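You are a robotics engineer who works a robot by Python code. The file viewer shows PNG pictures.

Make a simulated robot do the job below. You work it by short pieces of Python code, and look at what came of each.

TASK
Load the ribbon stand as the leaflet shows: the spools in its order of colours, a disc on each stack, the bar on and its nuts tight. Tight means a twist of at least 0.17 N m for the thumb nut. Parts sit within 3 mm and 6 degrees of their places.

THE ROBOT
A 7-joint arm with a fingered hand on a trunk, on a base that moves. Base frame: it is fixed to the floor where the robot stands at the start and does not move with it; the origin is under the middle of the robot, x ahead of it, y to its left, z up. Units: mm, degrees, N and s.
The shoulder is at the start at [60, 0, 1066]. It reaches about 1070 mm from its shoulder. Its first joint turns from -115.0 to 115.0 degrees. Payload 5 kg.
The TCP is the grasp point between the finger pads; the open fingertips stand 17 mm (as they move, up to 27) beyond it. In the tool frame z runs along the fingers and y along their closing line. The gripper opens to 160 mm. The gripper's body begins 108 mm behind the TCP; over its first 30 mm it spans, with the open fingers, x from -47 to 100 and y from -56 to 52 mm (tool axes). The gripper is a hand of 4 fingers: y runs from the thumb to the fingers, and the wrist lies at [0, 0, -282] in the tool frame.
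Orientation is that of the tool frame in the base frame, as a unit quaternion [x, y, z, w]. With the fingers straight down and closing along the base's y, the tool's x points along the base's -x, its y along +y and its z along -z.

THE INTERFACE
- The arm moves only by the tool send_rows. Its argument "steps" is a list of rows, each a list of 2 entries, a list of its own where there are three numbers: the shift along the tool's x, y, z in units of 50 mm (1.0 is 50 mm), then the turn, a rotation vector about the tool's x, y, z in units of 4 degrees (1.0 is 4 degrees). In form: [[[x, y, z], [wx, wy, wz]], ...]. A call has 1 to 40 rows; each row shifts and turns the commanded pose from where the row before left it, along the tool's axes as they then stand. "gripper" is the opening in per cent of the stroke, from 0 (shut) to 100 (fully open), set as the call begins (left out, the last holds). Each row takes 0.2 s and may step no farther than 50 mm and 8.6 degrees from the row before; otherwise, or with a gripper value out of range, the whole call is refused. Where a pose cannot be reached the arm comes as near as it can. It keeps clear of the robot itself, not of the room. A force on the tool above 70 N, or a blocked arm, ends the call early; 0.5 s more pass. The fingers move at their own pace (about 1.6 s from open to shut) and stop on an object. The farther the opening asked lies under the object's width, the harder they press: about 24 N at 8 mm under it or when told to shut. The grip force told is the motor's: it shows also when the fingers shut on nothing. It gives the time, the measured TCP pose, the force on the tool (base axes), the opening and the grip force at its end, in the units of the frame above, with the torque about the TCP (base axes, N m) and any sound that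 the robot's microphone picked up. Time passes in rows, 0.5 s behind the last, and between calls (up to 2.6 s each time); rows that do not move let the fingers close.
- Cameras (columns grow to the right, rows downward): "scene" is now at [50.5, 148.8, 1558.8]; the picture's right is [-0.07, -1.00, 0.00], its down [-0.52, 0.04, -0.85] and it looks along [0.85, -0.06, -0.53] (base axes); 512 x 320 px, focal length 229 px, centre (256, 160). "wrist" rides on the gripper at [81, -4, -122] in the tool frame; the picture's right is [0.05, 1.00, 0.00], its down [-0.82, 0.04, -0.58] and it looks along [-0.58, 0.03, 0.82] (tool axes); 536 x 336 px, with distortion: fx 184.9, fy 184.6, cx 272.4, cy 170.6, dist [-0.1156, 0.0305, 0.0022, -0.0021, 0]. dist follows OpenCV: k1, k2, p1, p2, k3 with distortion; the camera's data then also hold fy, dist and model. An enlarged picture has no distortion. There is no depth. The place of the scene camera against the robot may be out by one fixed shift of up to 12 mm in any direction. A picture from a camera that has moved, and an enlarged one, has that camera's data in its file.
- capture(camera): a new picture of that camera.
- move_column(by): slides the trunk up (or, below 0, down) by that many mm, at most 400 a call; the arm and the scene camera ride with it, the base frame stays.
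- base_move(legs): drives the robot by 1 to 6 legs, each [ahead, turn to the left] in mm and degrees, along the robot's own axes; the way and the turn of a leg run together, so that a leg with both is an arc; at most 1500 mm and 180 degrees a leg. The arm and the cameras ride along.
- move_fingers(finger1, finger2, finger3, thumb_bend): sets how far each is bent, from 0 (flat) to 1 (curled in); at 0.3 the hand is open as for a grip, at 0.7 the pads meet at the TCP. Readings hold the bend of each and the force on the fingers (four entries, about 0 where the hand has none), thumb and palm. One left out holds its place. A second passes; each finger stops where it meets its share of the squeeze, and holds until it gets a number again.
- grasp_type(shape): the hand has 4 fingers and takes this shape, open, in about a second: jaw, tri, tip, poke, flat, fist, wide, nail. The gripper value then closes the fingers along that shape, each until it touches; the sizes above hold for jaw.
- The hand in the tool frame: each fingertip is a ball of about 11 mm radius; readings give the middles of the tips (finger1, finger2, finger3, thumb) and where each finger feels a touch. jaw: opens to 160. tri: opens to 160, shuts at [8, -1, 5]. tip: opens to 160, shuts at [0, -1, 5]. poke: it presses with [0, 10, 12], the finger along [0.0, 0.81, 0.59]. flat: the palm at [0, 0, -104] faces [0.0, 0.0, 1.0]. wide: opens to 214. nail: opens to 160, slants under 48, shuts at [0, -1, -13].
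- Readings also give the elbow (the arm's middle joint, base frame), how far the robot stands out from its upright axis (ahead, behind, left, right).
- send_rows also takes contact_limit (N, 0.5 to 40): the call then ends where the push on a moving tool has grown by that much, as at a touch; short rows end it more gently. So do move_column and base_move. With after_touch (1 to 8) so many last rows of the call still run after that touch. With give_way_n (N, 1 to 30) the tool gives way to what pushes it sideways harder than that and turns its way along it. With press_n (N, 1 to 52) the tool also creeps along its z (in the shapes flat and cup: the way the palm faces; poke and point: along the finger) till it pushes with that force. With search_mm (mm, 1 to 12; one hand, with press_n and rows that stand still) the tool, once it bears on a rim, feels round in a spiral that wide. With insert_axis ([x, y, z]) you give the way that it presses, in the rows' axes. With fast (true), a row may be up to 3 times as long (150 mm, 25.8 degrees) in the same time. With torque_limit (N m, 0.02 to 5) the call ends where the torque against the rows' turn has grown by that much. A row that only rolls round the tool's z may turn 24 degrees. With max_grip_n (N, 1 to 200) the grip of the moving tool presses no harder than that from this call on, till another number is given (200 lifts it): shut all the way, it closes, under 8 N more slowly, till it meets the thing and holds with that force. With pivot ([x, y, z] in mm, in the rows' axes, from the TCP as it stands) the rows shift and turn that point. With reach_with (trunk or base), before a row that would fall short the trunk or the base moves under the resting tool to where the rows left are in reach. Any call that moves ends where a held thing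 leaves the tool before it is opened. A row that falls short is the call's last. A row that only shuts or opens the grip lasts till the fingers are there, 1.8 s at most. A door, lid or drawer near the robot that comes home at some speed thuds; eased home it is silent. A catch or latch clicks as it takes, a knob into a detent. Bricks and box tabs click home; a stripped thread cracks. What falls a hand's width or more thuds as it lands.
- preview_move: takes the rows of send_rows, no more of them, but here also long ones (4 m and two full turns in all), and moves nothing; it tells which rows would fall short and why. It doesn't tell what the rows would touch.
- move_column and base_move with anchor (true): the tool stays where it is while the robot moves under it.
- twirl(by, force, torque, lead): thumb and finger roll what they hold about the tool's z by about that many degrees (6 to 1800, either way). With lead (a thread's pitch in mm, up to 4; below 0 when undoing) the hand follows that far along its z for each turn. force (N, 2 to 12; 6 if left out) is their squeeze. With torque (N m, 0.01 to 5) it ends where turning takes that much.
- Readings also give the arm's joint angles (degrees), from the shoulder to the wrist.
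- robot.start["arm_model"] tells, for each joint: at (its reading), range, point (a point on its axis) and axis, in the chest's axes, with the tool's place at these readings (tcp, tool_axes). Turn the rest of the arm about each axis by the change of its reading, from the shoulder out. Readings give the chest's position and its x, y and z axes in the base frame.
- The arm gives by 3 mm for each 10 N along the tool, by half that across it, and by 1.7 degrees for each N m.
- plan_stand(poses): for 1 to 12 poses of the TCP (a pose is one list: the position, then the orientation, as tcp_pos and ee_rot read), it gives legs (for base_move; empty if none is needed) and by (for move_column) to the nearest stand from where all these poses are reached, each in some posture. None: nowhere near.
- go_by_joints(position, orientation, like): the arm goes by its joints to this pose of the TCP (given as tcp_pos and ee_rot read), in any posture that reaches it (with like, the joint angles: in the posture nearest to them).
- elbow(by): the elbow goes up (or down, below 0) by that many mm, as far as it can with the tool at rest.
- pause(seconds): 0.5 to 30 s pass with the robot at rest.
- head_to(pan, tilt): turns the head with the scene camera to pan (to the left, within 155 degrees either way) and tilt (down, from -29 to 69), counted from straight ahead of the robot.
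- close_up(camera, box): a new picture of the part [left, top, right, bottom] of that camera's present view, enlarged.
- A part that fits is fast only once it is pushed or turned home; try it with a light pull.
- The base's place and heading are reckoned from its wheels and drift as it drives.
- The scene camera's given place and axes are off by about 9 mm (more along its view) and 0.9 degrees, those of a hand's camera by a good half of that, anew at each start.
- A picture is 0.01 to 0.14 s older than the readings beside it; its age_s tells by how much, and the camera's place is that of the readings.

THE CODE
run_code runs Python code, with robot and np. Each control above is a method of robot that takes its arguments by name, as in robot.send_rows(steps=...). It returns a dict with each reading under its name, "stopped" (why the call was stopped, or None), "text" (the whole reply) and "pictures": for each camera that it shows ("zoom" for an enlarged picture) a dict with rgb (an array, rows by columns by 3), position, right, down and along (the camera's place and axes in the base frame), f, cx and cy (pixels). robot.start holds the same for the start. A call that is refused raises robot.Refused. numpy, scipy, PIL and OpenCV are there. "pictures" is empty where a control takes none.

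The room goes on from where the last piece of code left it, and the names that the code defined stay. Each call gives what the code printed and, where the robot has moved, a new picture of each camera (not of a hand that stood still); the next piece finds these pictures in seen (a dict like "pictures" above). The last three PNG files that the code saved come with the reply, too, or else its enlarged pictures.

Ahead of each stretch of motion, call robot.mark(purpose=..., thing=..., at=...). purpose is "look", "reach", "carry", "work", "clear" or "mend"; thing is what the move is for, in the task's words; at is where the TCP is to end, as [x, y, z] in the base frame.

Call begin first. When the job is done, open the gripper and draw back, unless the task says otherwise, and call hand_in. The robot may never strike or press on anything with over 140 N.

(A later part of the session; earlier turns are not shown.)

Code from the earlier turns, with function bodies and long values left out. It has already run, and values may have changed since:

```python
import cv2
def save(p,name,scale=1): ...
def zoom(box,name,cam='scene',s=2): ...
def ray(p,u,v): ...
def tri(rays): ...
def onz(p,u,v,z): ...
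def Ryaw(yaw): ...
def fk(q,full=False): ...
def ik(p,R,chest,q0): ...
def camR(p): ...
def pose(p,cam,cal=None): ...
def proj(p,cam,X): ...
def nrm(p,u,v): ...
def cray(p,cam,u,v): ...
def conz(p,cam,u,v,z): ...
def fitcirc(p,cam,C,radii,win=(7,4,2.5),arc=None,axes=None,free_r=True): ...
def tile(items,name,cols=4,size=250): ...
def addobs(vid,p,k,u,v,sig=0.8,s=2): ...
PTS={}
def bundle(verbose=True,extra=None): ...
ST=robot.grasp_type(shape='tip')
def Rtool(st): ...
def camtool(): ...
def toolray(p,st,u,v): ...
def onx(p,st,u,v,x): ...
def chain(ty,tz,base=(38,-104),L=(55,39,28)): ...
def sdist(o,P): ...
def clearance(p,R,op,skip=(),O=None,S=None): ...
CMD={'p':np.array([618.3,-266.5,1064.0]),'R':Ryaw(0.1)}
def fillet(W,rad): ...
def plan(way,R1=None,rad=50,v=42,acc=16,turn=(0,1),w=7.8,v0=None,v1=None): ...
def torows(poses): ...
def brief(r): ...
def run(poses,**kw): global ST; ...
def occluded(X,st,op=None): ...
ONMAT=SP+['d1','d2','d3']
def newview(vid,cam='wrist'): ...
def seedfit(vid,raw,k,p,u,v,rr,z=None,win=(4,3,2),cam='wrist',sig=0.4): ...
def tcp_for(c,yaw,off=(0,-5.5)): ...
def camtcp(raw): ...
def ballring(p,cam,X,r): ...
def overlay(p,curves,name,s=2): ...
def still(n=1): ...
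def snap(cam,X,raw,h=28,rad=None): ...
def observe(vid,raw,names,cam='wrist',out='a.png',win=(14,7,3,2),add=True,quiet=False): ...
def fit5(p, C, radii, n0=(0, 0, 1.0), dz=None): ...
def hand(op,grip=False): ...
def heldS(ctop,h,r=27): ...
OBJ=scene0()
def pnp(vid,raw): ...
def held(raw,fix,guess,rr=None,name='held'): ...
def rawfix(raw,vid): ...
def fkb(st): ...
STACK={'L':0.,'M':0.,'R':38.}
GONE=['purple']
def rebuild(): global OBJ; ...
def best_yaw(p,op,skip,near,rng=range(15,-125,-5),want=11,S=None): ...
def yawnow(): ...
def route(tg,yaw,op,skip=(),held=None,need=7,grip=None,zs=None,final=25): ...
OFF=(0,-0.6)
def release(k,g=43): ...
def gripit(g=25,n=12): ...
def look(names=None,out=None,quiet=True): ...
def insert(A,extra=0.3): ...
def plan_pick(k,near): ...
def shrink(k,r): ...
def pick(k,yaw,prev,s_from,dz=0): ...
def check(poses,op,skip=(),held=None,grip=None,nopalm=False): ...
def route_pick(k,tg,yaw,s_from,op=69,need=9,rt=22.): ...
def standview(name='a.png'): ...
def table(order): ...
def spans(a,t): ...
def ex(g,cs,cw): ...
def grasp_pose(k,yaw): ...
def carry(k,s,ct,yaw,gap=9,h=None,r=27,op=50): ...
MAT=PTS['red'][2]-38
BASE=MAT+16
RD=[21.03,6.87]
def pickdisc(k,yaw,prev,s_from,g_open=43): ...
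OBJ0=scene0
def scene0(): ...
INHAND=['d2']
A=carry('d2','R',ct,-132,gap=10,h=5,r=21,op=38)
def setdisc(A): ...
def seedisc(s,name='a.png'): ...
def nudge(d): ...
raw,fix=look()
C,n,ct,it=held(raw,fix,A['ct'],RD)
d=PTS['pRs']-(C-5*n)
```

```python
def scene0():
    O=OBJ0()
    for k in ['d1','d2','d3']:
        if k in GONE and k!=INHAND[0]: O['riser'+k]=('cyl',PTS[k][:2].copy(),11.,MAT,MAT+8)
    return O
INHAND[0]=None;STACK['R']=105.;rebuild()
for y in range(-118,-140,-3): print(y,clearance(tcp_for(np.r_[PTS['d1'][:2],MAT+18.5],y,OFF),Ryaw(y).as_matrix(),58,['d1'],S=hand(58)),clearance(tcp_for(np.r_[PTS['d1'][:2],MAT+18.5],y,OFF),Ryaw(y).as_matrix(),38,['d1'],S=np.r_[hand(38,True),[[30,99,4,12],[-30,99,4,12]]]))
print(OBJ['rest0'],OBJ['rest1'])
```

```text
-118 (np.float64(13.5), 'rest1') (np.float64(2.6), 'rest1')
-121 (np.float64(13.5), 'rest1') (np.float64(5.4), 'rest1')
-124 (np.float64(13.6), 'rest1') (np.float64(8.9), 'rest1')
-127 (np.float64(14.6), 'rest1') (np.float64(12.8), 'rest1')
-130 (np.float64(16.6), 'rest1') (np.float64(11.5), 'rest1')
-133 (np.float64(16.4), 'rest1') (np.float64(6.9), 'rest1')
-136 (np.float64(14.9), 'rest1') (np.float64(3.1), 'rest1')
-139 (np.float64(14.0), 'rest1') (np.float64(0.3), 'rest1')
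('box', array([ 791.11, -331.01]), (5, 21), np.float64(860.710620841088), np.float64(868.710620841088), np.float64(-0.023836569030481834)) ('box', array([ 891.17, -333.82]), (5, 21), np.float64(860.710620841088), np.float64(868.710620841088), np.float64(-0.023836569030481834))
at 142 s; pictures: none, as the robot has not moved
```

```python
def pickdisc(k,yaw,s_from):
    INHAND[0]=None;tg=tcp_for(np.r_[PTS[k][:2],MAT+20.2],yaw,(0,-1.0));rebuild()
    shrink(k,15.);shrink('stack'+s_from,21.)
    ps=route(tg,yaw,58,need=4 if False else 6.0,zs=[1050,1065]);rebuild()
    print(np.array([p for p,_ in ps]).round(0).tolist())
    robot.mark(purpose='reach',thing='disc',at=[float(x) for x in tg])
    r=run(ps)
    assert r['stopped'] is None and np.linalg.norm(r['wrist_force'])<7.5
    r=run(still(2),gripper=15,max_grip_n=10);print(r['finger forces']);assert 34<r['gripper_width']<44
    ONMAT.remove(k);GONE.append(k);INHAND[0]=k
    raw,fix=look();C,n,ct,it=held(raw,fix,[0,-.6,5.5],RD);print('moved by',C-PTS[k])
    return ct
def carrydisc(k,s,ct,yaw):
    rebuild();pin=PTS['p'+s+'s'];tg=tcp_for(np.r_[pin[:2],pin[2]+7+5+ct[2]+1.5],yaw,ct);hs=heldS(ct,5,21)
    p0=CMD['p'];zt=PTS['p'+s+'t'][2]+5+ct[2]+1.5   # commanded z with the disc at the pin's tip
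    for rad in (140,100,60):
        ps=plan([np.r_[p0[:2],zt+30],np.r_[tg[:2],zt+30],np.r_[tg[:2],zt+7]],yaw,rad=[rad,20],turn=(0.15,0.85),v1=7)
        c=check(ps,38,held=hs)
        if c[0]>7: break
    print(len(ps),c);assert c[0]>7
    ps+=[(np.r_[tg[:2],z],ps[-1][1]) for z in np.linspace(zt+7,tg[2],5)[1:]]
    robot.mark(purpose='carry',thing='disc',at=[float(tg[0]),float(tg[1]),996.])
    r=run(ps);assert r['stopped'] is None
    raw,fix=look();C,n,ct2,it=held(raw,fix,ct,RD);d=pin-(C-5*n);print('shoulder - disc bottom',d)
    return d,ct2
def finishdisc(s,d,ct):
    zs=BASE+100+18.2+1.4;p1=np.r_[CMD['p'][:2]+d[:2],zs];p0=CMD['p']
    r=run([(np.r_[p1[:2],p0[2]*0.5+zs*0.5],CMD['R']),(p1,CMD['R'])])
    raw,fix=look();C,n,ct2,it=held(raw,fix,ct,RD);d=PTS['p'+s+'s']-(C-5*n);print('shoulder - disc bottom',d)
    if np.linalg.norm(d[:2])<1.2:
        release('disc',36);e=seedisc(s);STACK[s]=105.;INHAND[0]=None;return abs(e[2])<1.5
ct=pickdisc('d1',-128,'R')
d,ct=carrydisc('d1','M',ct,-128)
```

```text
route 9 rows ((6.0, 'pinR', 3), 1050, 990, 110, np.float64(84.08937915891192))
[[745.0, -136.0, 1010.0], [751.0, -149.0, 1030.0], [766.0, -181.0, 1025.0], [780.0, -210.0, 1007.0], [791.0, -232.0, 978.0], [796.0, -244.0, 944.0], [798.0, -247.0, 913.0], [798.0, -248.0, 892.0], [798.0, -248.0, 881.0]]
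t 144.6 tcp [ 799.7 -247.9  881.3] -cmd [ 2.  -0.3  0.4] rot [0.   0.   0.21] F [-0.3  0.6  0.5] T [-0.03 -0.04  0.  ] w 57.2 g 0.1 stop None
   ['touch: [-, [1.3, 38.5, 18.8], -, -]', "joints allow a turn about the tool's z of: [280.0, -190.0]"]
t 146.1 tcp [ 799.4 -247.7  881.3] -cmd [ 1.7 -0.1  0.4] rot [0.1  0.05 0.21] F [-0.3  0.3 -0.4] T [-0.01  0.    0.  ] w 38.1 g 10.5 stop None
   ['mean force: [0.05, -0.19, 0.98]', 'touch: [-, [0.5, 19.7, 5.7], -, [0.1, -21.9, 6.1]]', "joints allow a turn about the tool's z of: [280.0, -190.0]"]
[0.0, 9.4, 0.0, 0.0, 9.7, 0.1]
['d3', 'barR']
pnp 2 [ 0.41  0.82  0.51  0.02 -0.03 -0.  ] res 0.1
held top [ 798.54 -248.22  873.74] tilt [-0.69  0.43] in tool [-0.73 -0.66  5.79] e 0.018 inl 0.9
moved by [ 1.63 -1.27  0.07]
11 (6.5, 'pinM', 11)
Traceback (most recent call last):
  File "code59", line 34, in <module>
    d,ct=carrydisc('d1','M',ct,-128)
         ~~~~~~~~~^^^^^^^^^^^^^^^^^^
  File "code59", line 21, in carrydisc
    print(len(ps),c);assert c[0]>7
                            ^^^^^^
AssertionError
at 146 s; pictures: scene, wrist, 506_zoom.png, 507_zoom.png, 508_zoom.png
```

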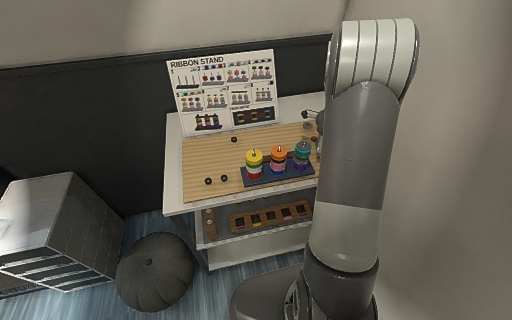

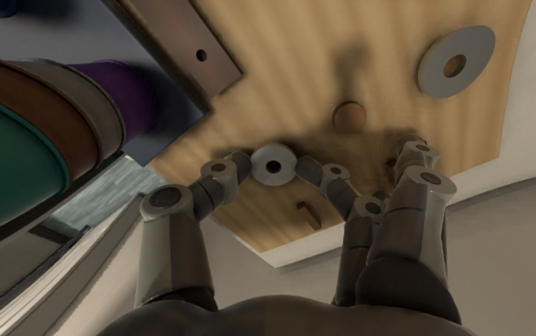

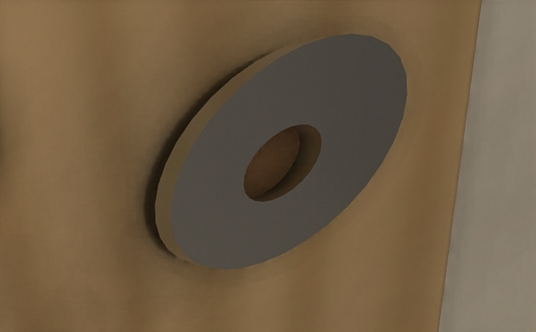

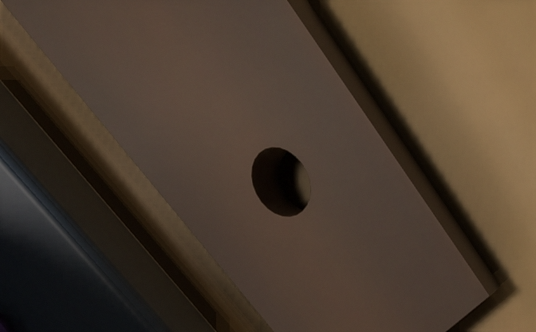

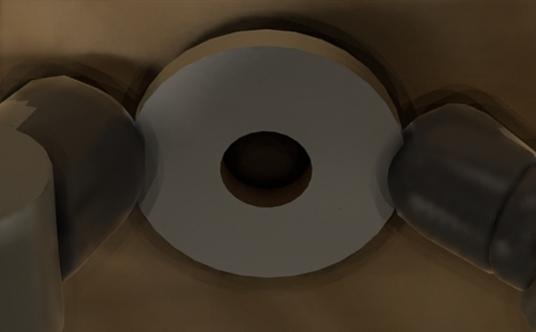

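```python
def carrydisc(k,s,ct,yaw):
    rebuild();pin=PTS['p'+s+'s'];tg=tcp_for(np.r_[pin[:2],pin[2]+7+5+ct[2]+1.5],yaw,ct);hs=heldS(ct,5,21)
    p0=CMD['p'];zt=PTS['p'+s+'t'][2]+5+ct[2]+1.5
    for rad in (140,100,60):
        ps=plan([np.r_[p0[:2],zt+30],np.r_[tg[:2],zt+30],np.r_[tg[:2],zt+7]],yaw,rad=[rad,20],turn=(0.15,0.85),v1=7)
        c=check(ps[:-1],38,held=hs)
        if c[0]>7: break
    print(len(ps),c);assert c[0]>7
    ps+=[(np.r_[tg[:2],z],ps[-1][1]) for z in np.linspace(zt+7,tg[2],5)[1:]]
    robot.mark(purpose='carry',thing='disc',at=[float(tg[0]),float(tg[1]),996.])
    r=run(ps);assert r['stopped'] is None
    raw,fix=look();C,n,ct2,it=held(raw,fix,ct,RD);d=pin-(C-5*n);print('shoulder - disc bottom',d)
    return d,ct2
d,ct=carrydisc('d1','M',ct,-128)
if np.linalg.norm(d[:2])<3: print(finishdisc('M',d,ct))
```

```text
11 (17.2, 'rest1', 1)
t 149.5 tcp [ 748.7  -50.7 1002. ] -cmd [ 1.5 -0.4 -0.8] rot [-0.05  0.1   0.21] F [ 0.3 -0.1  0.2] T [ 0.03 -0.01  0.03] w 38.1 g 10.3 stop None
   ['touch: [-, [0.0, 20.1, 5.7], -, [-0.5, -21.1, 6.9]]', "joints allow a turn about the tool's z of: [160.0, -180.0]"]
['barR', 'barM', 'barL', 'pLt', 'pMt', 'pRt']
pnp 6 [ 0.43 -0.11  0.13 -0.03 -0.1  -0.06] res 1.7
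held top [747.01 -50.69 994.08] tilt [-1.41  0.82] in tool [-0.71 -0.53  6.23] e 0.026 inl 0.83
shoulder - disc bottom [-0.95  0.32 -5.55]
t 150.3 tcp [747.5 -48.7 995.6] -cmd [ 1.3  1.2 -0.7] rot [-0.05  0.1   0.1 ] F [-0.1 -0.3  0.1] T [ 0.04 -0.03  0.05] w 38.1 g 9.5 stop None
   ['touch: [-, [-0.1, 19.5, 6.5], -, [-0.1, -20.3, 6.2]]', "joints allow a turn about the tool's z of: [160.0, -180.0]"]
['barR', 'barM', 'barL', 'pLt', 'pMt', 'pRt']
pnp 6 [ 1.2   0.07  0.89  0.02 -0.1  -0.02] res 1.7
held top [746.48 -49.82 988.88] tilt [-1.5   0.95] in tool [-0.62 -0.52  6.2 ] e 0.025 inl 0.83
shoulder - disc bottom [-0.42 -0.54 -0.34]
t 151.8 tcp [747.3 -48.5 995.4] -cmd [ 1.1  1.4 -0.9] rot [0.   0.   0.21] F [ 0.1  0.6 -0.2] T [0.02 0.   0.  ] w 57.6 g 0.1 stop None
   ['mean force: [-0.14, 0.0, 0.42]', "joints allow a turn about the tool's z of: [160.0, -180.0]"]
disc top [-2.    0.22 -0.83] tilt [ 0.03 -0.04] 0.027 0.88
True
at 152 s; pictures: scene, wrist, a.png
```

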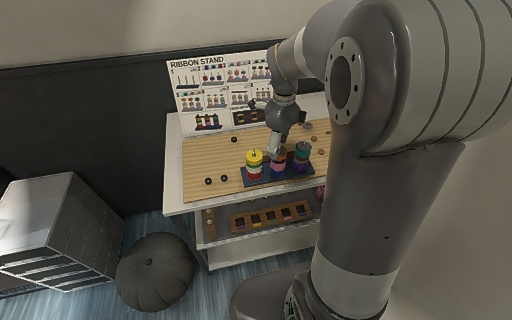

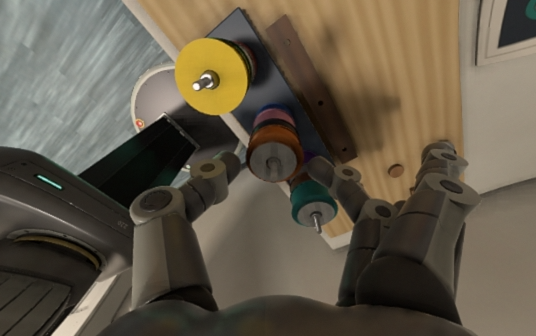

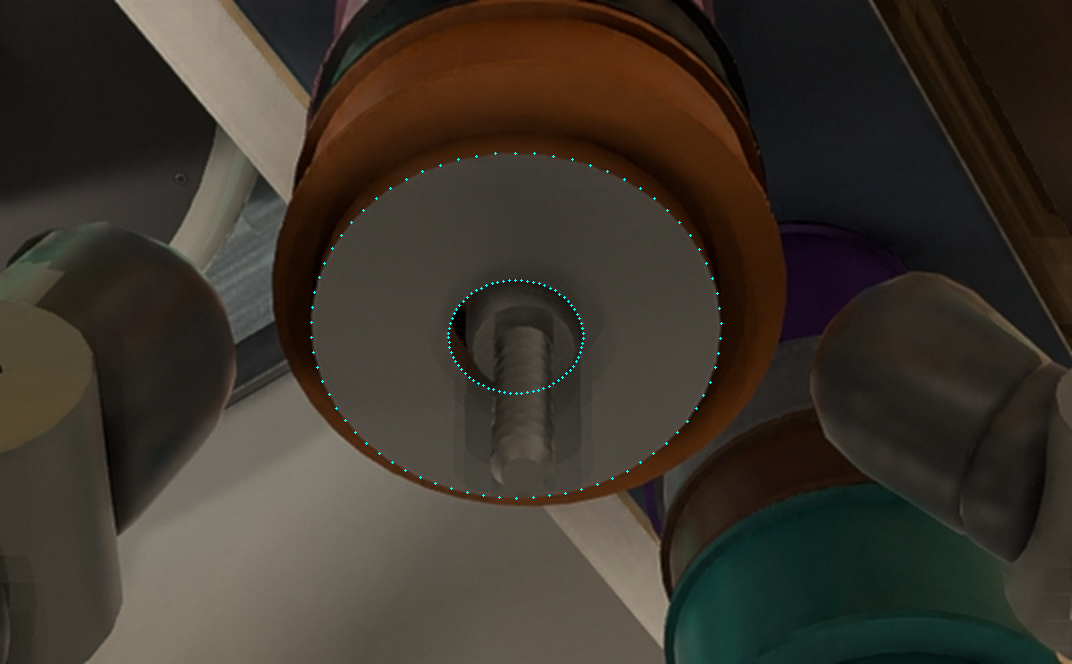

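```python
ct=pickdisc('d3',-130,'M')
d,ct=carrydisc('d3','L',ct,-132)
if np.linalg.norm(d[:2])<3: print(finishdisc('L',d,ct))
```

```text
route 12 rows ((6.4, 'pinM', 3), 1050, np.float64(940.9106208410881), 60, np.float64(35.0))
[[747.0, -51.0, 1010.0], [757.0, -61.0, 1033.0], [784.0, -87.0, 1030.0], [809.0, -113.0, 1016.0], [835.0, -139.0, 1002.0], [861.0, -164.0, 988.0], [886.0, -190.0, 974.0], [912.0, -215.0, 960.0], [937.0, -240.0, 943.0], [947.0, -251.0, 915.0], [948.0, -251.0, 892.0], [948.0, -251.0, 881.0]]
t 154.6 tcp [ 948.  -251.2  880. ] -cmd [ 0.2 -0.2 -0.9] rot [ 0.26 -0.01  0.31] F [1.3 0.3 0. ] T [-0.02 -0.02  0.02] w 57.8 g 0.1 stop None
   ["joints allow a turn about the tool's z of: [250.0, -180.0]"]
t 156.1 tcp [ 948. -251.  880.] -cmd [ 0.2 -0.  -0.9] rot [ 0.26 -0.01  0.31] F [-0.6  0.4 -0.1] T [0.05 0.02 0.  ] w 37.5 g 9.9 stop None
   ['mean force: [-0.09, 0.1, 0.32]', 'touch: [-, [0.0, 21.5, 6.5], -, [0.6, -20.7, 6.1]]', "joints allow a turn about the tool's z of: [250.0, -180.0]"]
[0.1, 9.4, 0.1, 0.1, 9.4, 0.1]
['barR']
pnp 1 [ 0.42 -0.35 -1.04 -0.02 -0.07  0.02] res 0.1
held top [ 947.32 -251.09  873.29] tilt [-0.71  0.41] in tool [-1.35 -0.13  6.01] e 0.018 inl 0.91
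moved by [ 0.27 -0.75 -0.37]
14 (18.9, 'pinL', 13)
t 160.1 tcp [ 749.9   35.7 1002. ] -cmd [ 0.8  0.1 -1.1] rot [-0.15  0.06  0.26] F [-0.4  0.  -0.2] T [ 0.   -0.02  0.  ] w 37.6 g 10.2 stop None
   ['touch: [-, [0.4, 21.6, 6.3], -, [-0.6, -19.9, 5.7]]', "joints allow a turn about the tool's z of: [150.0, -200.0]"]
['barR', 'barM', 'barL', 'pLt', 'pMt']
pnp 5 [-0.53  1.   -0.13 -0.04  0.03  0.02] res 0.4
held top [749.12  34.68 994.27] tilt [-1.13  0.97] in tool [-1.58 -0.17  6.39] e 0.025 inl 0.81
shoulder - disc bottom [-1.09  0.08 -5.7 ]
t 160.7 tcp [748.6  34.4 996.7] -cmd [ 0.6 -1.3  0.4] rot [-0.16 -0.2   0.26] F [ 0.5 -1.   1.2] T [-0.03 -0.01  0.02] w 37.6 g 9.7 stop None
   ['touch: [-, [0.0, 20.3, 7.9], -, [0.1, -21.4, 5.8]]', "joints allow a turn about the tool's z of: [150.0, -200.0]"]
['barR', 'barM', 'barL', 'pLt']
pnp 4 [-0.25  0.71 -1.04 -0.08  0.05 -0.01] res 0.9
held top [747.95  34.39 988.58] tilt [-1.35  1.07] in tool [-1.66 -0.19  6.16] e 0.022 inl 0.81
shoulder - disc bottom [ 0.06  0.38 -0.01]
t 162.2 tcp [748.2  34.3 996.3] -cmd [ 0.2 -1.4 -0. ] rot [-0.16 -0.2   0.26] F [-0.5  0.4 -0.2] T [ 0.   -0.05  0.  ] w 58.0 g 0.2 stop None
   ['mean force: [0.13, -0.06, 0.31]', "joints allow a turn about the tool's z of: [150.0, -200.0]"]
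disc top [ 0.52 -1.11  1.01] tilt [0.01 0.06] 0.024 0.92
True
at 162 s; pictures: scene, wrist, a.png
```

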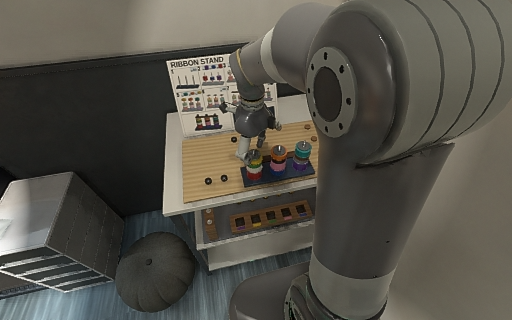

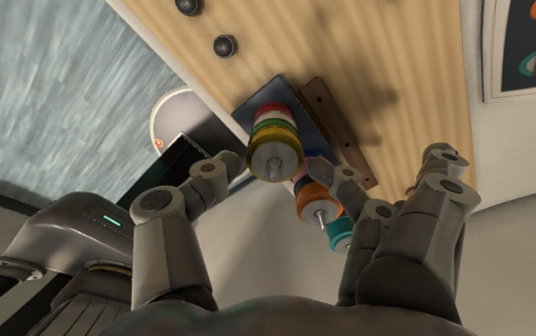

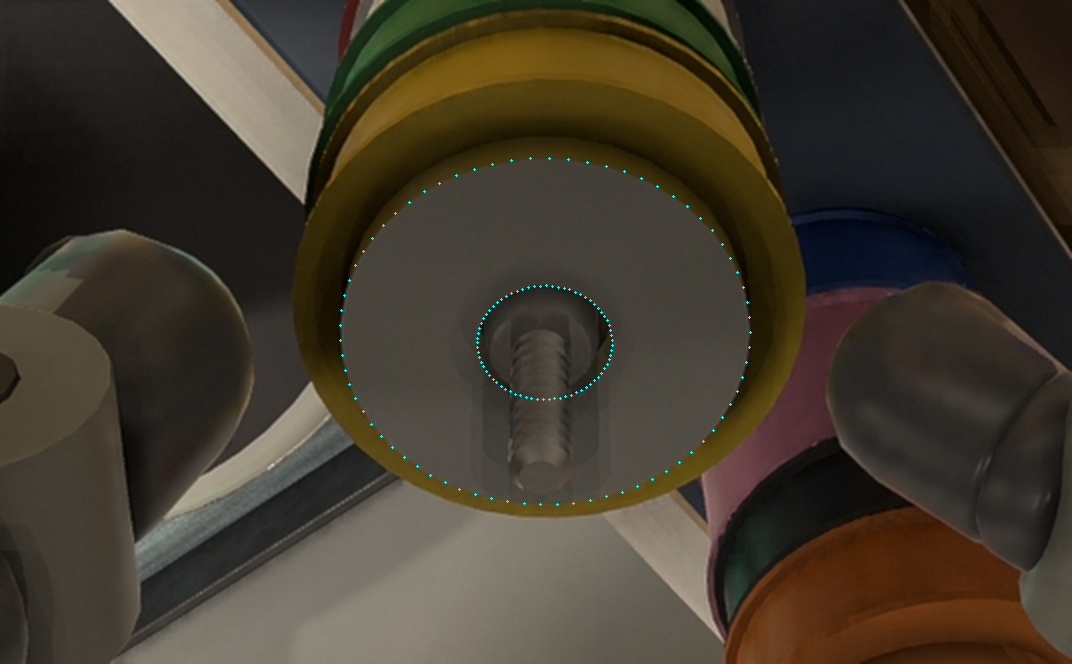

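```python
raw,fix=look();rf=dict(raw,fix=fix)
qb=robot.close_up(camera='wrist',box=[275,65,400,200])['pictures']['zoom'];qb['fix']=fix
ub=(PTS['barL']-PTS['barR']);ub[2]=0;ub/=np.linalg.norm(ub);nb=np.array([ub[1],-ub[0],0]);print(ub,nb,np.degrees(np.arctan2(nb[1],nb[0])))
def rect(c,u,n,a,b,z): 
    t=np.linspace(-1,1,25);return np.concatenate([np.c_[(c+np.outer(t*a,u)+s*b*n)[:,:2],z+0*t] for s in (-1,1)]+[np.c_[(c+np.outer(t[::4]*b,n)+s*a*u)[:,:2],z+0*t[::4]] for s in (-1,1)])
overlay(qb,[proj(qb,'wrist',rect(PTS['barM'],ub,nb,110,14,PTS['barM'][2])),proj(qb,'wrist',rect(PTS['pMb'],ub,nb,130,40,BASE))],'a.png')
def jaw(op):
    S=[]
    def add(x,P,rad):
        P=np.array(P,float)
        for i in range(3):
            for t in np.linspace(0,1,7):
                q=P[i]*(1-t)+P[i+1]*t;S.append([x,q[0],q[1],rad[i]*(1-t)+rad[i+1]*t])
    I=lambda a,b,c:np.interp(op,[0,69,160],[a,b,c])
    for x in (-30,0,30): add(x,[(38,-104),(I(46,61,66),-54),(I(29,56,82),-16),(op/2+10,6)],[14,14,12,12])
    add(0,[(-38,-104),(-np.interp(op,[0,50,69,110,160],[58,66.5,70,72,68]),-55),(-I(26,53,85),-17),(-op/2-12,5)],[16,16,12.5,13])
    h=hand(60);return np.r_[np.array(S),h[h[:,2]<-110]]
handtip=hand
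def handjaw(op,grip=False): return jaw(op)
rebuild()
print('shape change here',[clearance(CMD['p'],CMD['R'].as_matrix(),o,['stackL'],S=jaw(o)) for o in (100,130,160)])
YB=-90+np.degrees(np.arctan2(nb[1],nb[0]))
tg=np.r_[(PTS['barM']+nb*(-7+67))[:2],895.];print(tg,clearance(tg,Ryaw(YB).as_matrix(),110,['bar','base'],S=jaw(110)))
```

```text
['barR', 'barM', 'barL', 'pLt', 'pMt']
pnp 5 [-0.28  0.66 -1.03 -0.09  0.03 -0.02] res 0.5
[0.02 1.   0.  ] [ 1.   -0.02  0.  ] -1.2853301609086742
shape change here [(np.float64(-0.6), 'stackM'), (np.float64(2.7), 'stackM'), (np.float64(10.5), 'stackM')]
[871.66 -66.79 895.  ] (np.float64(11.5), 'stackM')
at 162 s; pictures: a.png
```

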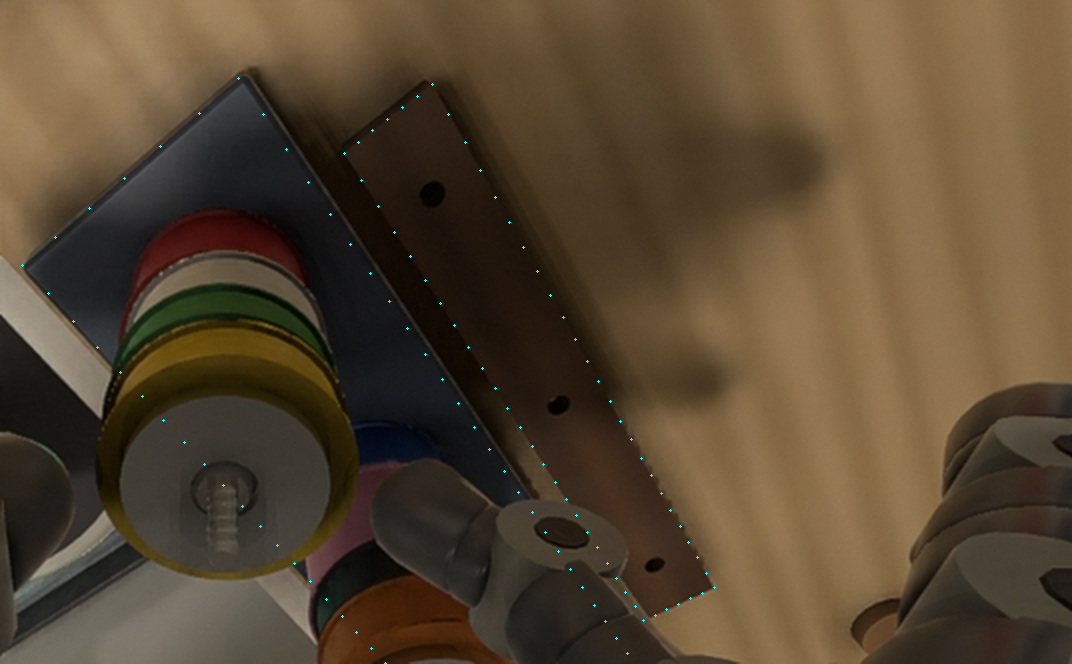

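```python
tg0=np.r_[CMD['p'][:2],1038.]
robot.mark(purpose='clear',thing='disc',at=[float(x) for x in tg0])
run(plan([tg0],v=25))
tg=np.r_[(PTS['barM']+nb*(-4+67))[:2],899.]
robot.mark(purpose='reach',thing='bar',at=[float(x) for x in tg])
ST=robot.grasp_type(shape='jaw');print(ST['fingertips'])
hand=handjaw;rebuild()
ps_=plan([np.r_[tg[:2]+[10,0],1042],np.r_[tg[:2],930],tg],YB,rad=[70,25],turn=(0.0,0.7))
c1=check(ps_,160);c2=check(ps_,110);print(len(ps_),c1,c2,np.array([p for p,_ in ps_]).round(0).tolist())
```

```text
t 163.2 tcp [ 747.7   35.3 1038.1] -cmd [-0.3 -0.4  0.1] rot [-0.12 -0.3   0.26] F [-0.3  0.2 -0.1] T [-0.02 -0.02 -0.01] w 58.1 g 0.2 stop None
   ["joints allow a turn about the tool's z of: [150.0, -190.0]"]
[[30.7, 91.1, 5.0], [0.1, 89.9, 7.2], [-29.8, 92.2, 6.0], [-1.5, -89.9, 4.5]]
Traceback (most recent call last):
  File "code62", line 18, in jaw
    h=hand(60);return np.r_[np.array(S),h[h[:,2]<-110]]
  File "code62", line 20, in handjaw
    def handjaw(op,grip=False): return jaw(op)
                                       ~~~^^^^
  File "code62", line 16, in jaw
    for x in (-30,0,30): add(x,[(38,-104),(I(46,61,66),-54),(I(29,56,82),-16),(op/2+10,6)],[14,14,12,12])
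                                           ~^^^^^^^^^^
  File "code62", line 15, in <lambda>
    I=lambda a,b,c:np.interp(op,[0,69,160],[a,b,c])
                   ~~~~~~~~~^^^^^^^^^^^^^^^^^^^^^^^
RecursionError: maximum recursion depth exceeded
at 164 s; pictures: scene, wrist
```

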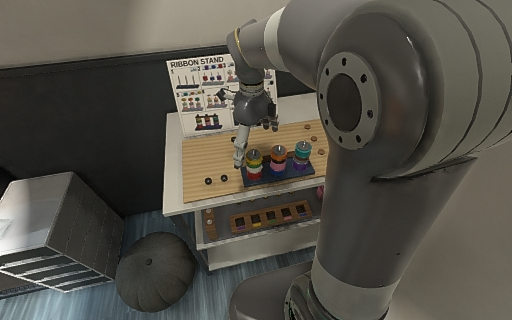

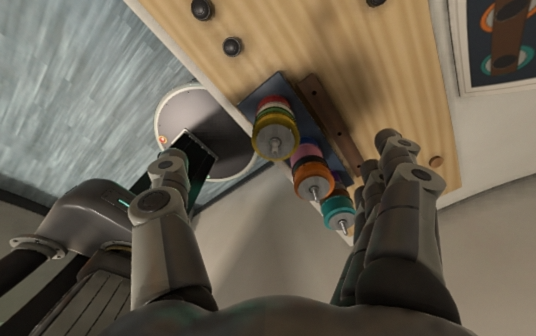

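```python
PALM=handtip(60);PALM=PALM[PALM[:,2]<-110]
def jaw(op):
    S=[]
    def add(x,P,rad):
        P=np.array(P,float)
        for i in range(3):
            for t in np.linspace(0,1,7):
                q=P[i]*(1-t)+P[i+1]*t;S.append([x,q[0],q[1],rad[i]*(1-t)+rad[i+1]*t])
    I=lambda a,b,c:np.interp(op,[0,69,160],[a,b,c])
    for x in (-30,0,30): add(x,[(38,-104),(I(46,61,66),-54),(I(29,56,82),-16),(op/2+10,6)],[14,14,12,12])
    add(0,[(-38,-104),(-np.interp(op,[0,50,69,110,160],[58,66.5,70,72,68]),-55),(-I(26,53,85),-17),(-op/2-12,5)],[16,16,12.5,13])
    return np.r_[np.array(S),PALM]
ps_=plan([np.r_[tg[:2]+[8,0],1042],np.r_[tg[:2],935],tg],YB,rad=[60,25],turn=(0.0,0.6))
c1=check(ps_[:6],160);c2=check(ps_,110);print(len(ps_),c1,c2,np.array([p for p,_ in ps_]).round(0).tolist())
assert c1[0]>9 and c2[0]>9
r=run(ps_,gripper=69);print(r['fingertips'])
raw,fix=look();wq=zoom([110,70,330,230],'a.png',cam='wrist');sq=zoom([240,110,320,175],'b.png')
```

```text
11 (17.2, 'pinM', 6) (10.3, 'bar', 11) [[759.0, 27.0, 1038.0], [781.0, 11.0, 1039.0], [802.0, -5.0, 1040.0], [821.0, -20.0, 1040.0], [841.0, -35.0, 1040.0], [864.0, -53.0, 1034.0], [879.0, -66.0, 1003.0], [877.0, -67.0, 965.0], [875.0, -67.0, 932.0], [875.0, -67.0, 910.0], [875.0, -67.0, 899.0]]
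t 166.7 tcp [874.2 -67.2 897.5] -cmd [-0.5 -0.3 -1.5] rot [-0.08 -0.08  0.15] F [ 0.2 -0.5  0.3] T [ 0.   -0.03  0.01] w 109.4 g 0.1 stop None
   ["joints allow a turn about the tool's z of: [290.0, -170.0]"]
[[29.4, 65.7, 5.4], [-0.3, 66.3, 6.2], [-29.0, 65.2, 6.4], [0.1, -68.2, 4.3]]
['barR', 'barM', 'barL']
pnp 3 [ 0.53  0.29  0.06  0.01 -0.02  0.  ] res 0.1
at 167 s; pictures: scene, wrist, a.png, b.png
```

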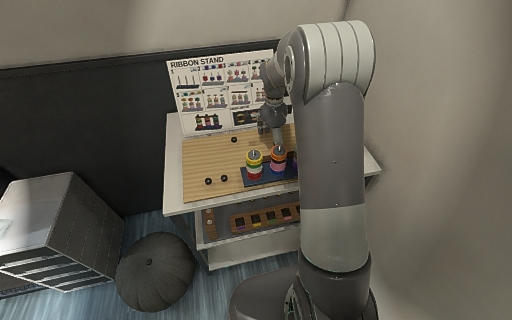

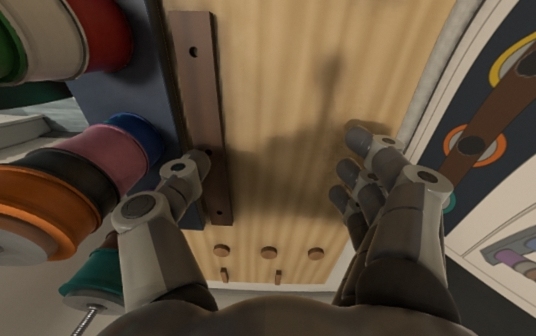

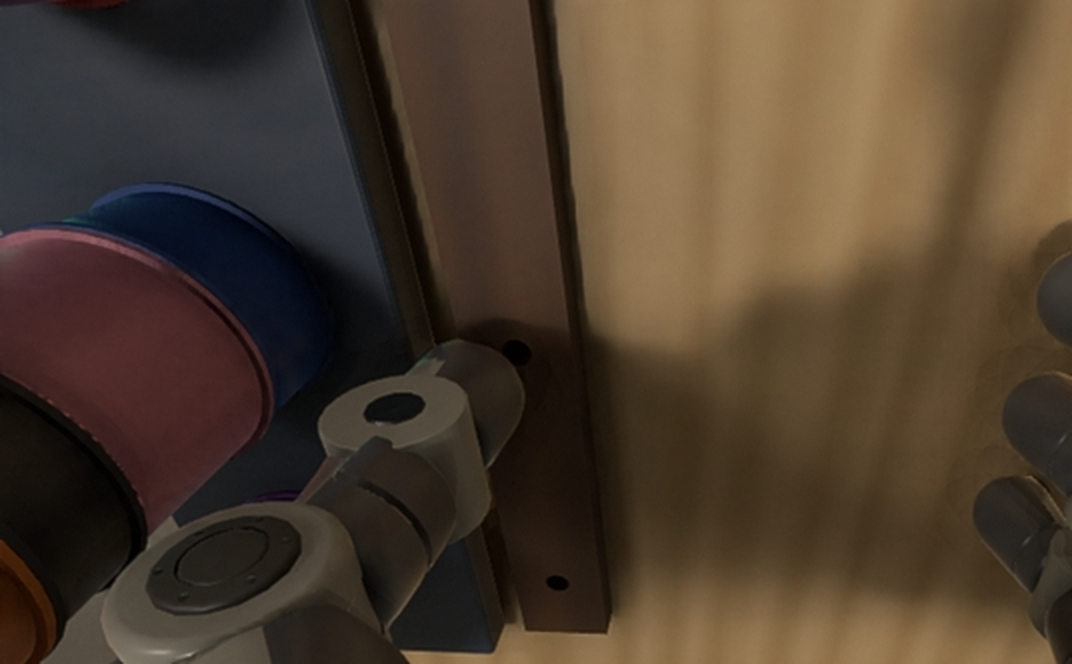

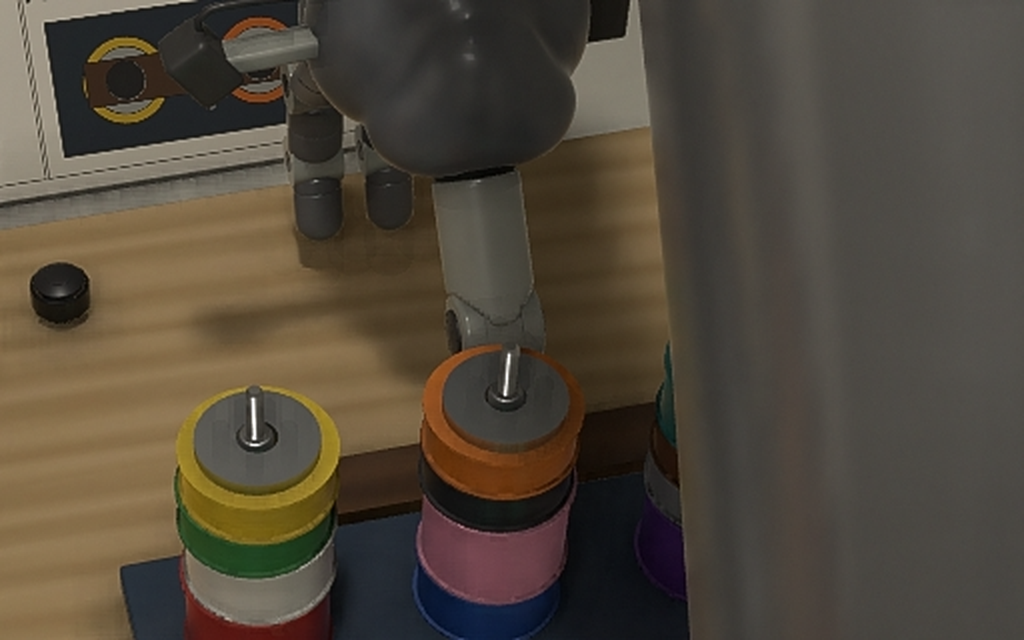

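```python
p0=CMD['p'].copy()+nb*1.0
robot.mark(purpose='work',thing='bar',at=[float(x) for x in np.r_[(p0+nb*56)[:2],888]])
r=run([(np.r_[p0[:2],z],CMD['R']) for z in (893.5,889.5,887.5)]);print(r['fingertips'],r['finger forces'])
```

```text
t 167.5 tcp [875.7 -67.2 888.8] -cmd [ 0.  -0.3  1.3] rot [0.   0.16 0.15] F [0.  0.3 5.8] T [0.01 0.41 0.01] w 109.3 g 0.2 stop None
   ['touch: [-, -, -, [1.1, -76.9, 17.6]]', "joints allow a turn about the tool's z of: [290.0, -170.0]"]
[[29.4, 65.7, 5.4], [-0.3, 66.3, 6.2], [-29.0, 65.2, 6.4], [0.0, -68.9, 3.9]] [0.1, 0.1, 0.0, 0.0, 5.4, 0.1]
at 168 s; pictures: scene, wrist
```

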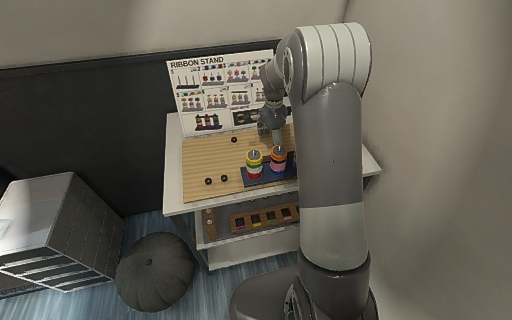

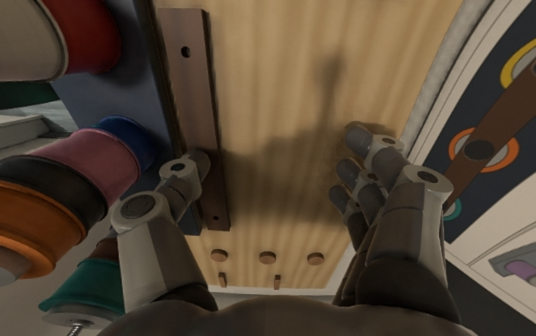

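```python
p0=CMD['p'].copy();p1=p0-nb*3.8
r=run([(p0-nb*1.0+[0,0,3],CMD['R']),(p1+[0,0,2.5],CMD['R']),(p1+[0,0,-0.5],CMD['R']),(p1+[0,0,-2],CMD['R'])]);print(r['fingertips'],r['finger forces'])
raw,fix=look(quiet=False)
```

```text
t 168.8 tcp [871.8 -66.7 885.5] -cmd [-0.1  0.1  0. ] rot [0.   0.32 0.15] F [0.2 0.6 4.7] T [0.01 0.31 0.04] w 109.4 g 0.0 stop None
   ['touch: [-, -, -, [-0.1, -68.0, 15.1]]', "joints allow a turn about the tool's z of: [290.0, -170.0]"]
[[29.4, 65.7, 5.4], [-0.3, 66.3, 6.2], [-29.0, 65.2, 6.4], [0.5, -67.6, 4.2]] [0.0, 0.1, 0.0, 0.1, 4.7, 0.0]
barR d [-1.22 -1.21] r [3.62] 1.0 0.09 
barL d [-1.17 -0.02] r [3.7] 0.89 0.09 
['barR', 'barL']
pnp 2 [ 0.69 -0.04 -0.86  0.02 -0.04  0.  ] res 0.1
at 169 s; pictures: scene, wrist, 579_zoom.png, 580_zoom.png
```

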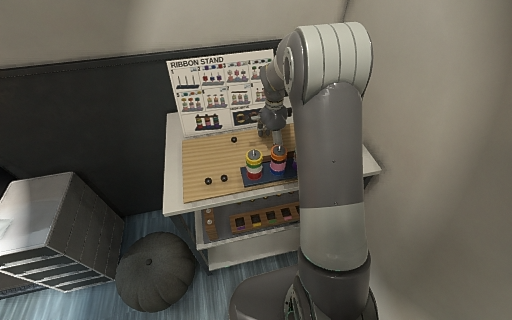

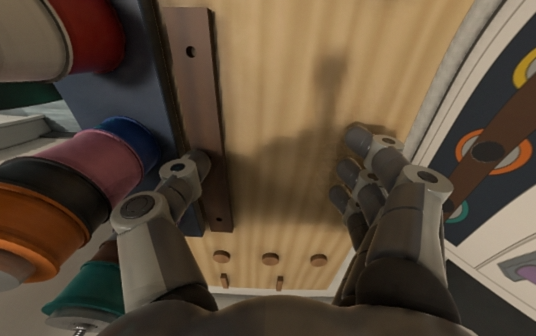

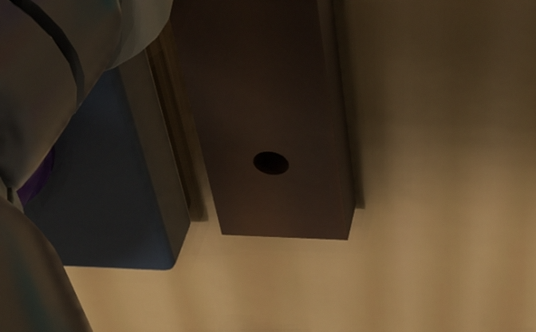

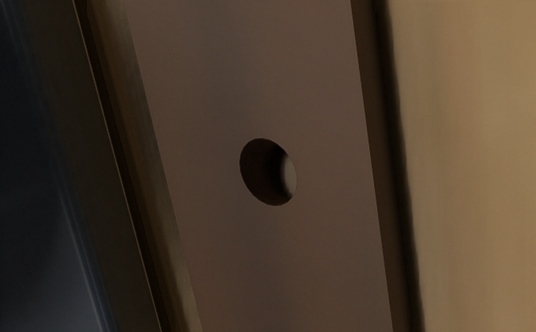

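```python
ps_=plan([CMD['p']+nb*58+[0,0,0.3]],v=10,acc=5);print(len(ps_))
r=run(ps_);print(r['fingertips'],r['finger forces'])
GONE.append('bar')
raw=robot.capture(camera='wrist')['pictures']['wrist']
def findbar(raw,c,u,z=None,fix=None,out='a.png',which='LR',win=(40,15,6)):
    res={};items=[]
    for s,sg in (('L',85),('M',0),('R',-85)):
        if s not in which: continue
        G=c+u*sg
        if z is not None: G[2]=z
        p=snap('wrist',G,raw)
        if p is None: continue
        if fix is not None: p['fix']=fix
        g=cv2.GaussianBlur(np.asarray(p['rgb'],np.float32).sum(2),(0,0),2)
        rp=np.linalg.norm(proj(p,'wrist',G+[3.6,0,0])-proj(p,'wrist',G));u0,v0=proj(p,'wrist',G)[0]
        dog=cv2.GaussianBlur(g,(0,0),rp*.5)/(cv2.GaussianBlur(g,(0,0),rp*1.1)+1);yy,xx=np.mgrid[:g.shape[0],:g.shape[1]];dog[np.hypot(xx-u0,yy-v0)>rp*2.2]=9
        v,u_=np.unravel_index(dog.argmin(),dog.shape);C=conz(p,'wrist',u_+.5,v+.5,G[2])
        ft=fitcirc(p,'wrist',C,[3.6],win=(10,6),free_r=False);ft=fitcirc(p,'wrist',ft['C'],[3.6],win=(4,2));print(s,ft['C'],ft['r'],round(ft['inl'],2));items.append((p,ft,s));res[s]=ft;ft['p']=p
    if out and items: tile(items,out,cols=3,size=250)
    return res
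B=findbar(raw,PTS['barM']+nb*56,ub)
```

```text
8
t 170.8 tcp [930.3 -67.6 885.8] -cmd [0.5 0.5 0. ] rot [-0.07  0.57  0.15] F [-1.  -0.5  4.6] T [-0.01  0.36 -0.01] w 109.0 g 0.1 stop None
   ['touch: [-, -, -, [0.3, -67.6, 14.7]]', "joints allow a turn about the tool's z of: [290.0, -170.0]"]
[[29.4, 65.7, 5.4], [-0.3, 66.3, 6.2], [-29.0, 65.2, 6.4], [-0.3, -67.1, 4.7]] [0.0, 0.1, 0.1, 0.0, 5.5, 0.0]
L [871.33  18.02 870.66] [3.69] 0.88
R [ 867.28 -152.96  870.66] [3.62] 1.0
at 171 s; pictures: scene, wrist, a.png
```

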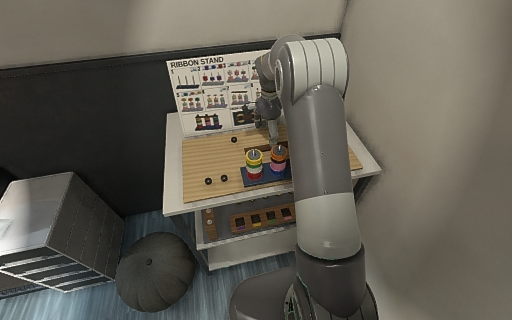

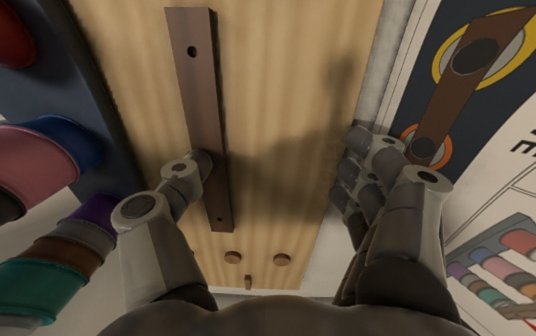

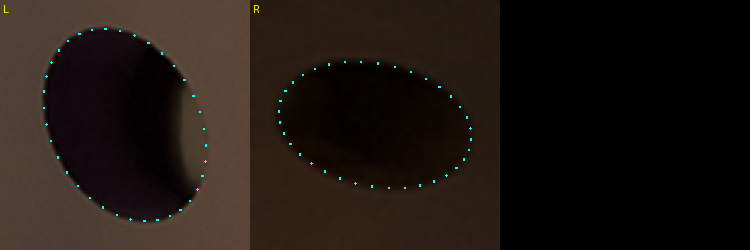

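```python
cb=(B['L']['C']+B['R']['C'])/2+[0.3,0.3,0];ub2=B['L']['C']-B['R']['C'];ub2/=np.linalg.norm(ub2);print(cb,np.degrees(np.arctan2(-ub2[0],ub2[1])))
tg=tcp_for(np.r_[cb[:2],MAT+19.0],YB,(0,-1.0));p0=CMD['p'].copy()
ps_=[(p0-nb*4+[0,0,7],CMD['R'])];sv=dict(CMD);CMD['p']=ps_[0][0]
ps_+=plan([np.r_[(p0-nb*25)[:2],899],np.r_[tg[:2],899],tg],rad=[15,10],v=16,acc=7,v0=9,v1=2.5);CMD.update(sv)
rebuild();print(len(ps_),check(ps_,46),check(ps_,110),np.array([p for p,_ in ps_]).round(0).tolist())
robot.mark(purpose='reach',thing='bar',at=[float(x) for x in tg])
r=run(ps_,gripper=29);print(r['fingertips'],r['finger forces'])
raw=robot.capture(camera='wrist')['pictures']['wrist'];B=findbar(raw,cb,ub2,which='LMR',out='b.png');zoom([190,100,370,215],'a.png',cam='wrist');print(camtcp(raw)[0])
```

```text
[869.6  -67.17 870.66] -1.355565899919688
7 (16.6, 'stackM', 6) (3.8, 'base', 7) [[926.0, -68.0, 893.0], [915.0, -68.0, 896.0], [900.0, -67.0, 899.0], [884.0, -67.0, 899.0], [872.0, -67.0, 894.0], [871.0, -67.0, 885.0], [871.0, -67.0, 880.0]]
t 172.7 tcp [872.4 -65.9 881. ] -cmd [1.8 1.3 1.3] rot [-0.08 -0.08 -0.01] F [0.9 1.  6.4] T [-0.01  0.    0.  ] w 54.5 g 10.5 stop None
   ['touch: [[30.7, 32.8, 18.2], [1.0, 33.4, 18.6], [-29.6, 32.3, 17.6], [0.9, -48.8, 18.0]]', "joints allow a turn about the tool's z of: [290.0, -170.0]"]
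[[29.1, 32.9, 6.3], [0.5, 33.4, 5.7], [-30.5, 32.5, 6.8], [-0.1, -44.0, 3.8]] [1.4, 1.8, 1.0, 0.0, 2.0, 0.0]
L [870.43  20.64 870.66] [3.64] 0.29
M [870.26 -65.91 870.66] [3.62] 1.0
R [ 868.13 -150.69  870.66] [3.59] 1.0
[871.97 -66.72 878.74]
at 173 s; pictures: scene, wrist, b.png, a.png
```

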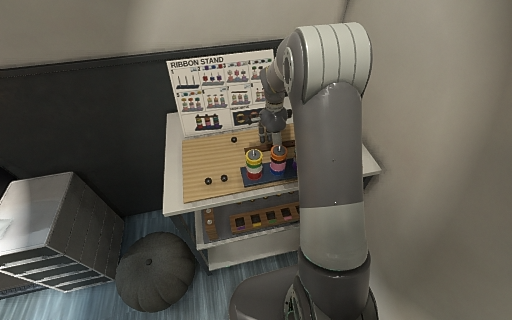

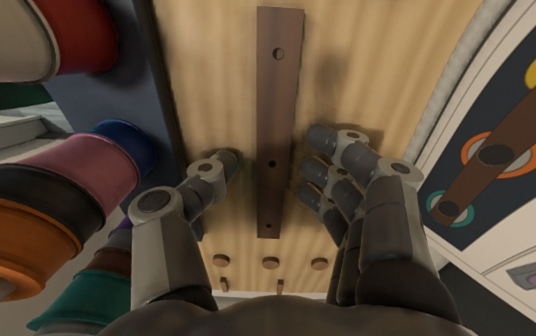

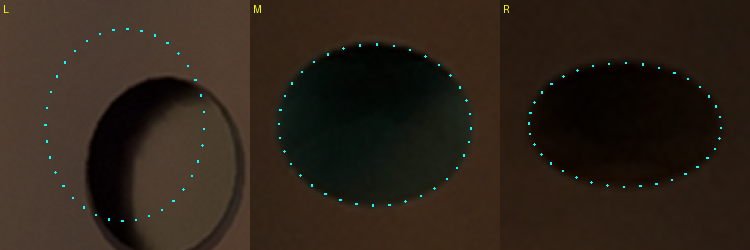

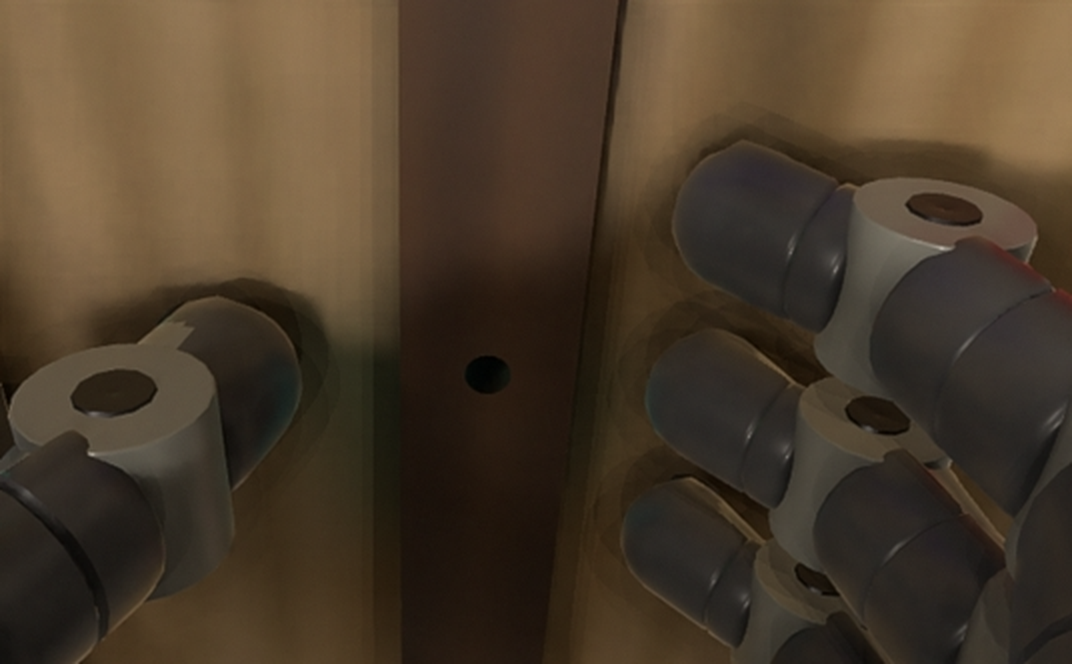

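```python
tg=CMD['p']+[0,0,1.0]
r=run([(tg,CMD['R'])]*6,gripper=8,max_grip_n=14);print(r['fingertips'],r['finger forces'],r['bend'])
zoom([190,100,370,215],'a.png',cam='wrist')
```

```text
t 173.7 tcp [871.2 -66.  879.5] -cmd [ 0.6  1.2 -1.2] rot [-0.   -0.16 -0.01] F [1.  0.7 3.2] T [-0.03  0.01  0.04] w 29.0 g 13.5 stop stopped in row 3: the held thing left the tool; the commanded pose is now the measured one
   ['mean force: [1.17, 1.02, 2.78]', 'touch: [[31.2, 12.3, 9.0], [0.2, 10.4, 8.7], [-29.9, 10.3, 7.7], [-0.2, -19.0, 8.2]]', "joints allow a turn about the tool's z of: [290.0, -170.0]", 'stopped in row 3: the held thing left the tool; the commanded pose is now the measured one']
[[30.3, 19.3, 5.0], [-0.1, 18.8, 5.0], [-30.1, 19.1, 4.8], [0.1, -27.0, 2.5]] [2.6, 2.2, 2.3, 0.0, 5.7, 0.0] [0.66, 0.66, 0.66, 0.61]
at 174 s; pictures: scene, wrist, a.png
```

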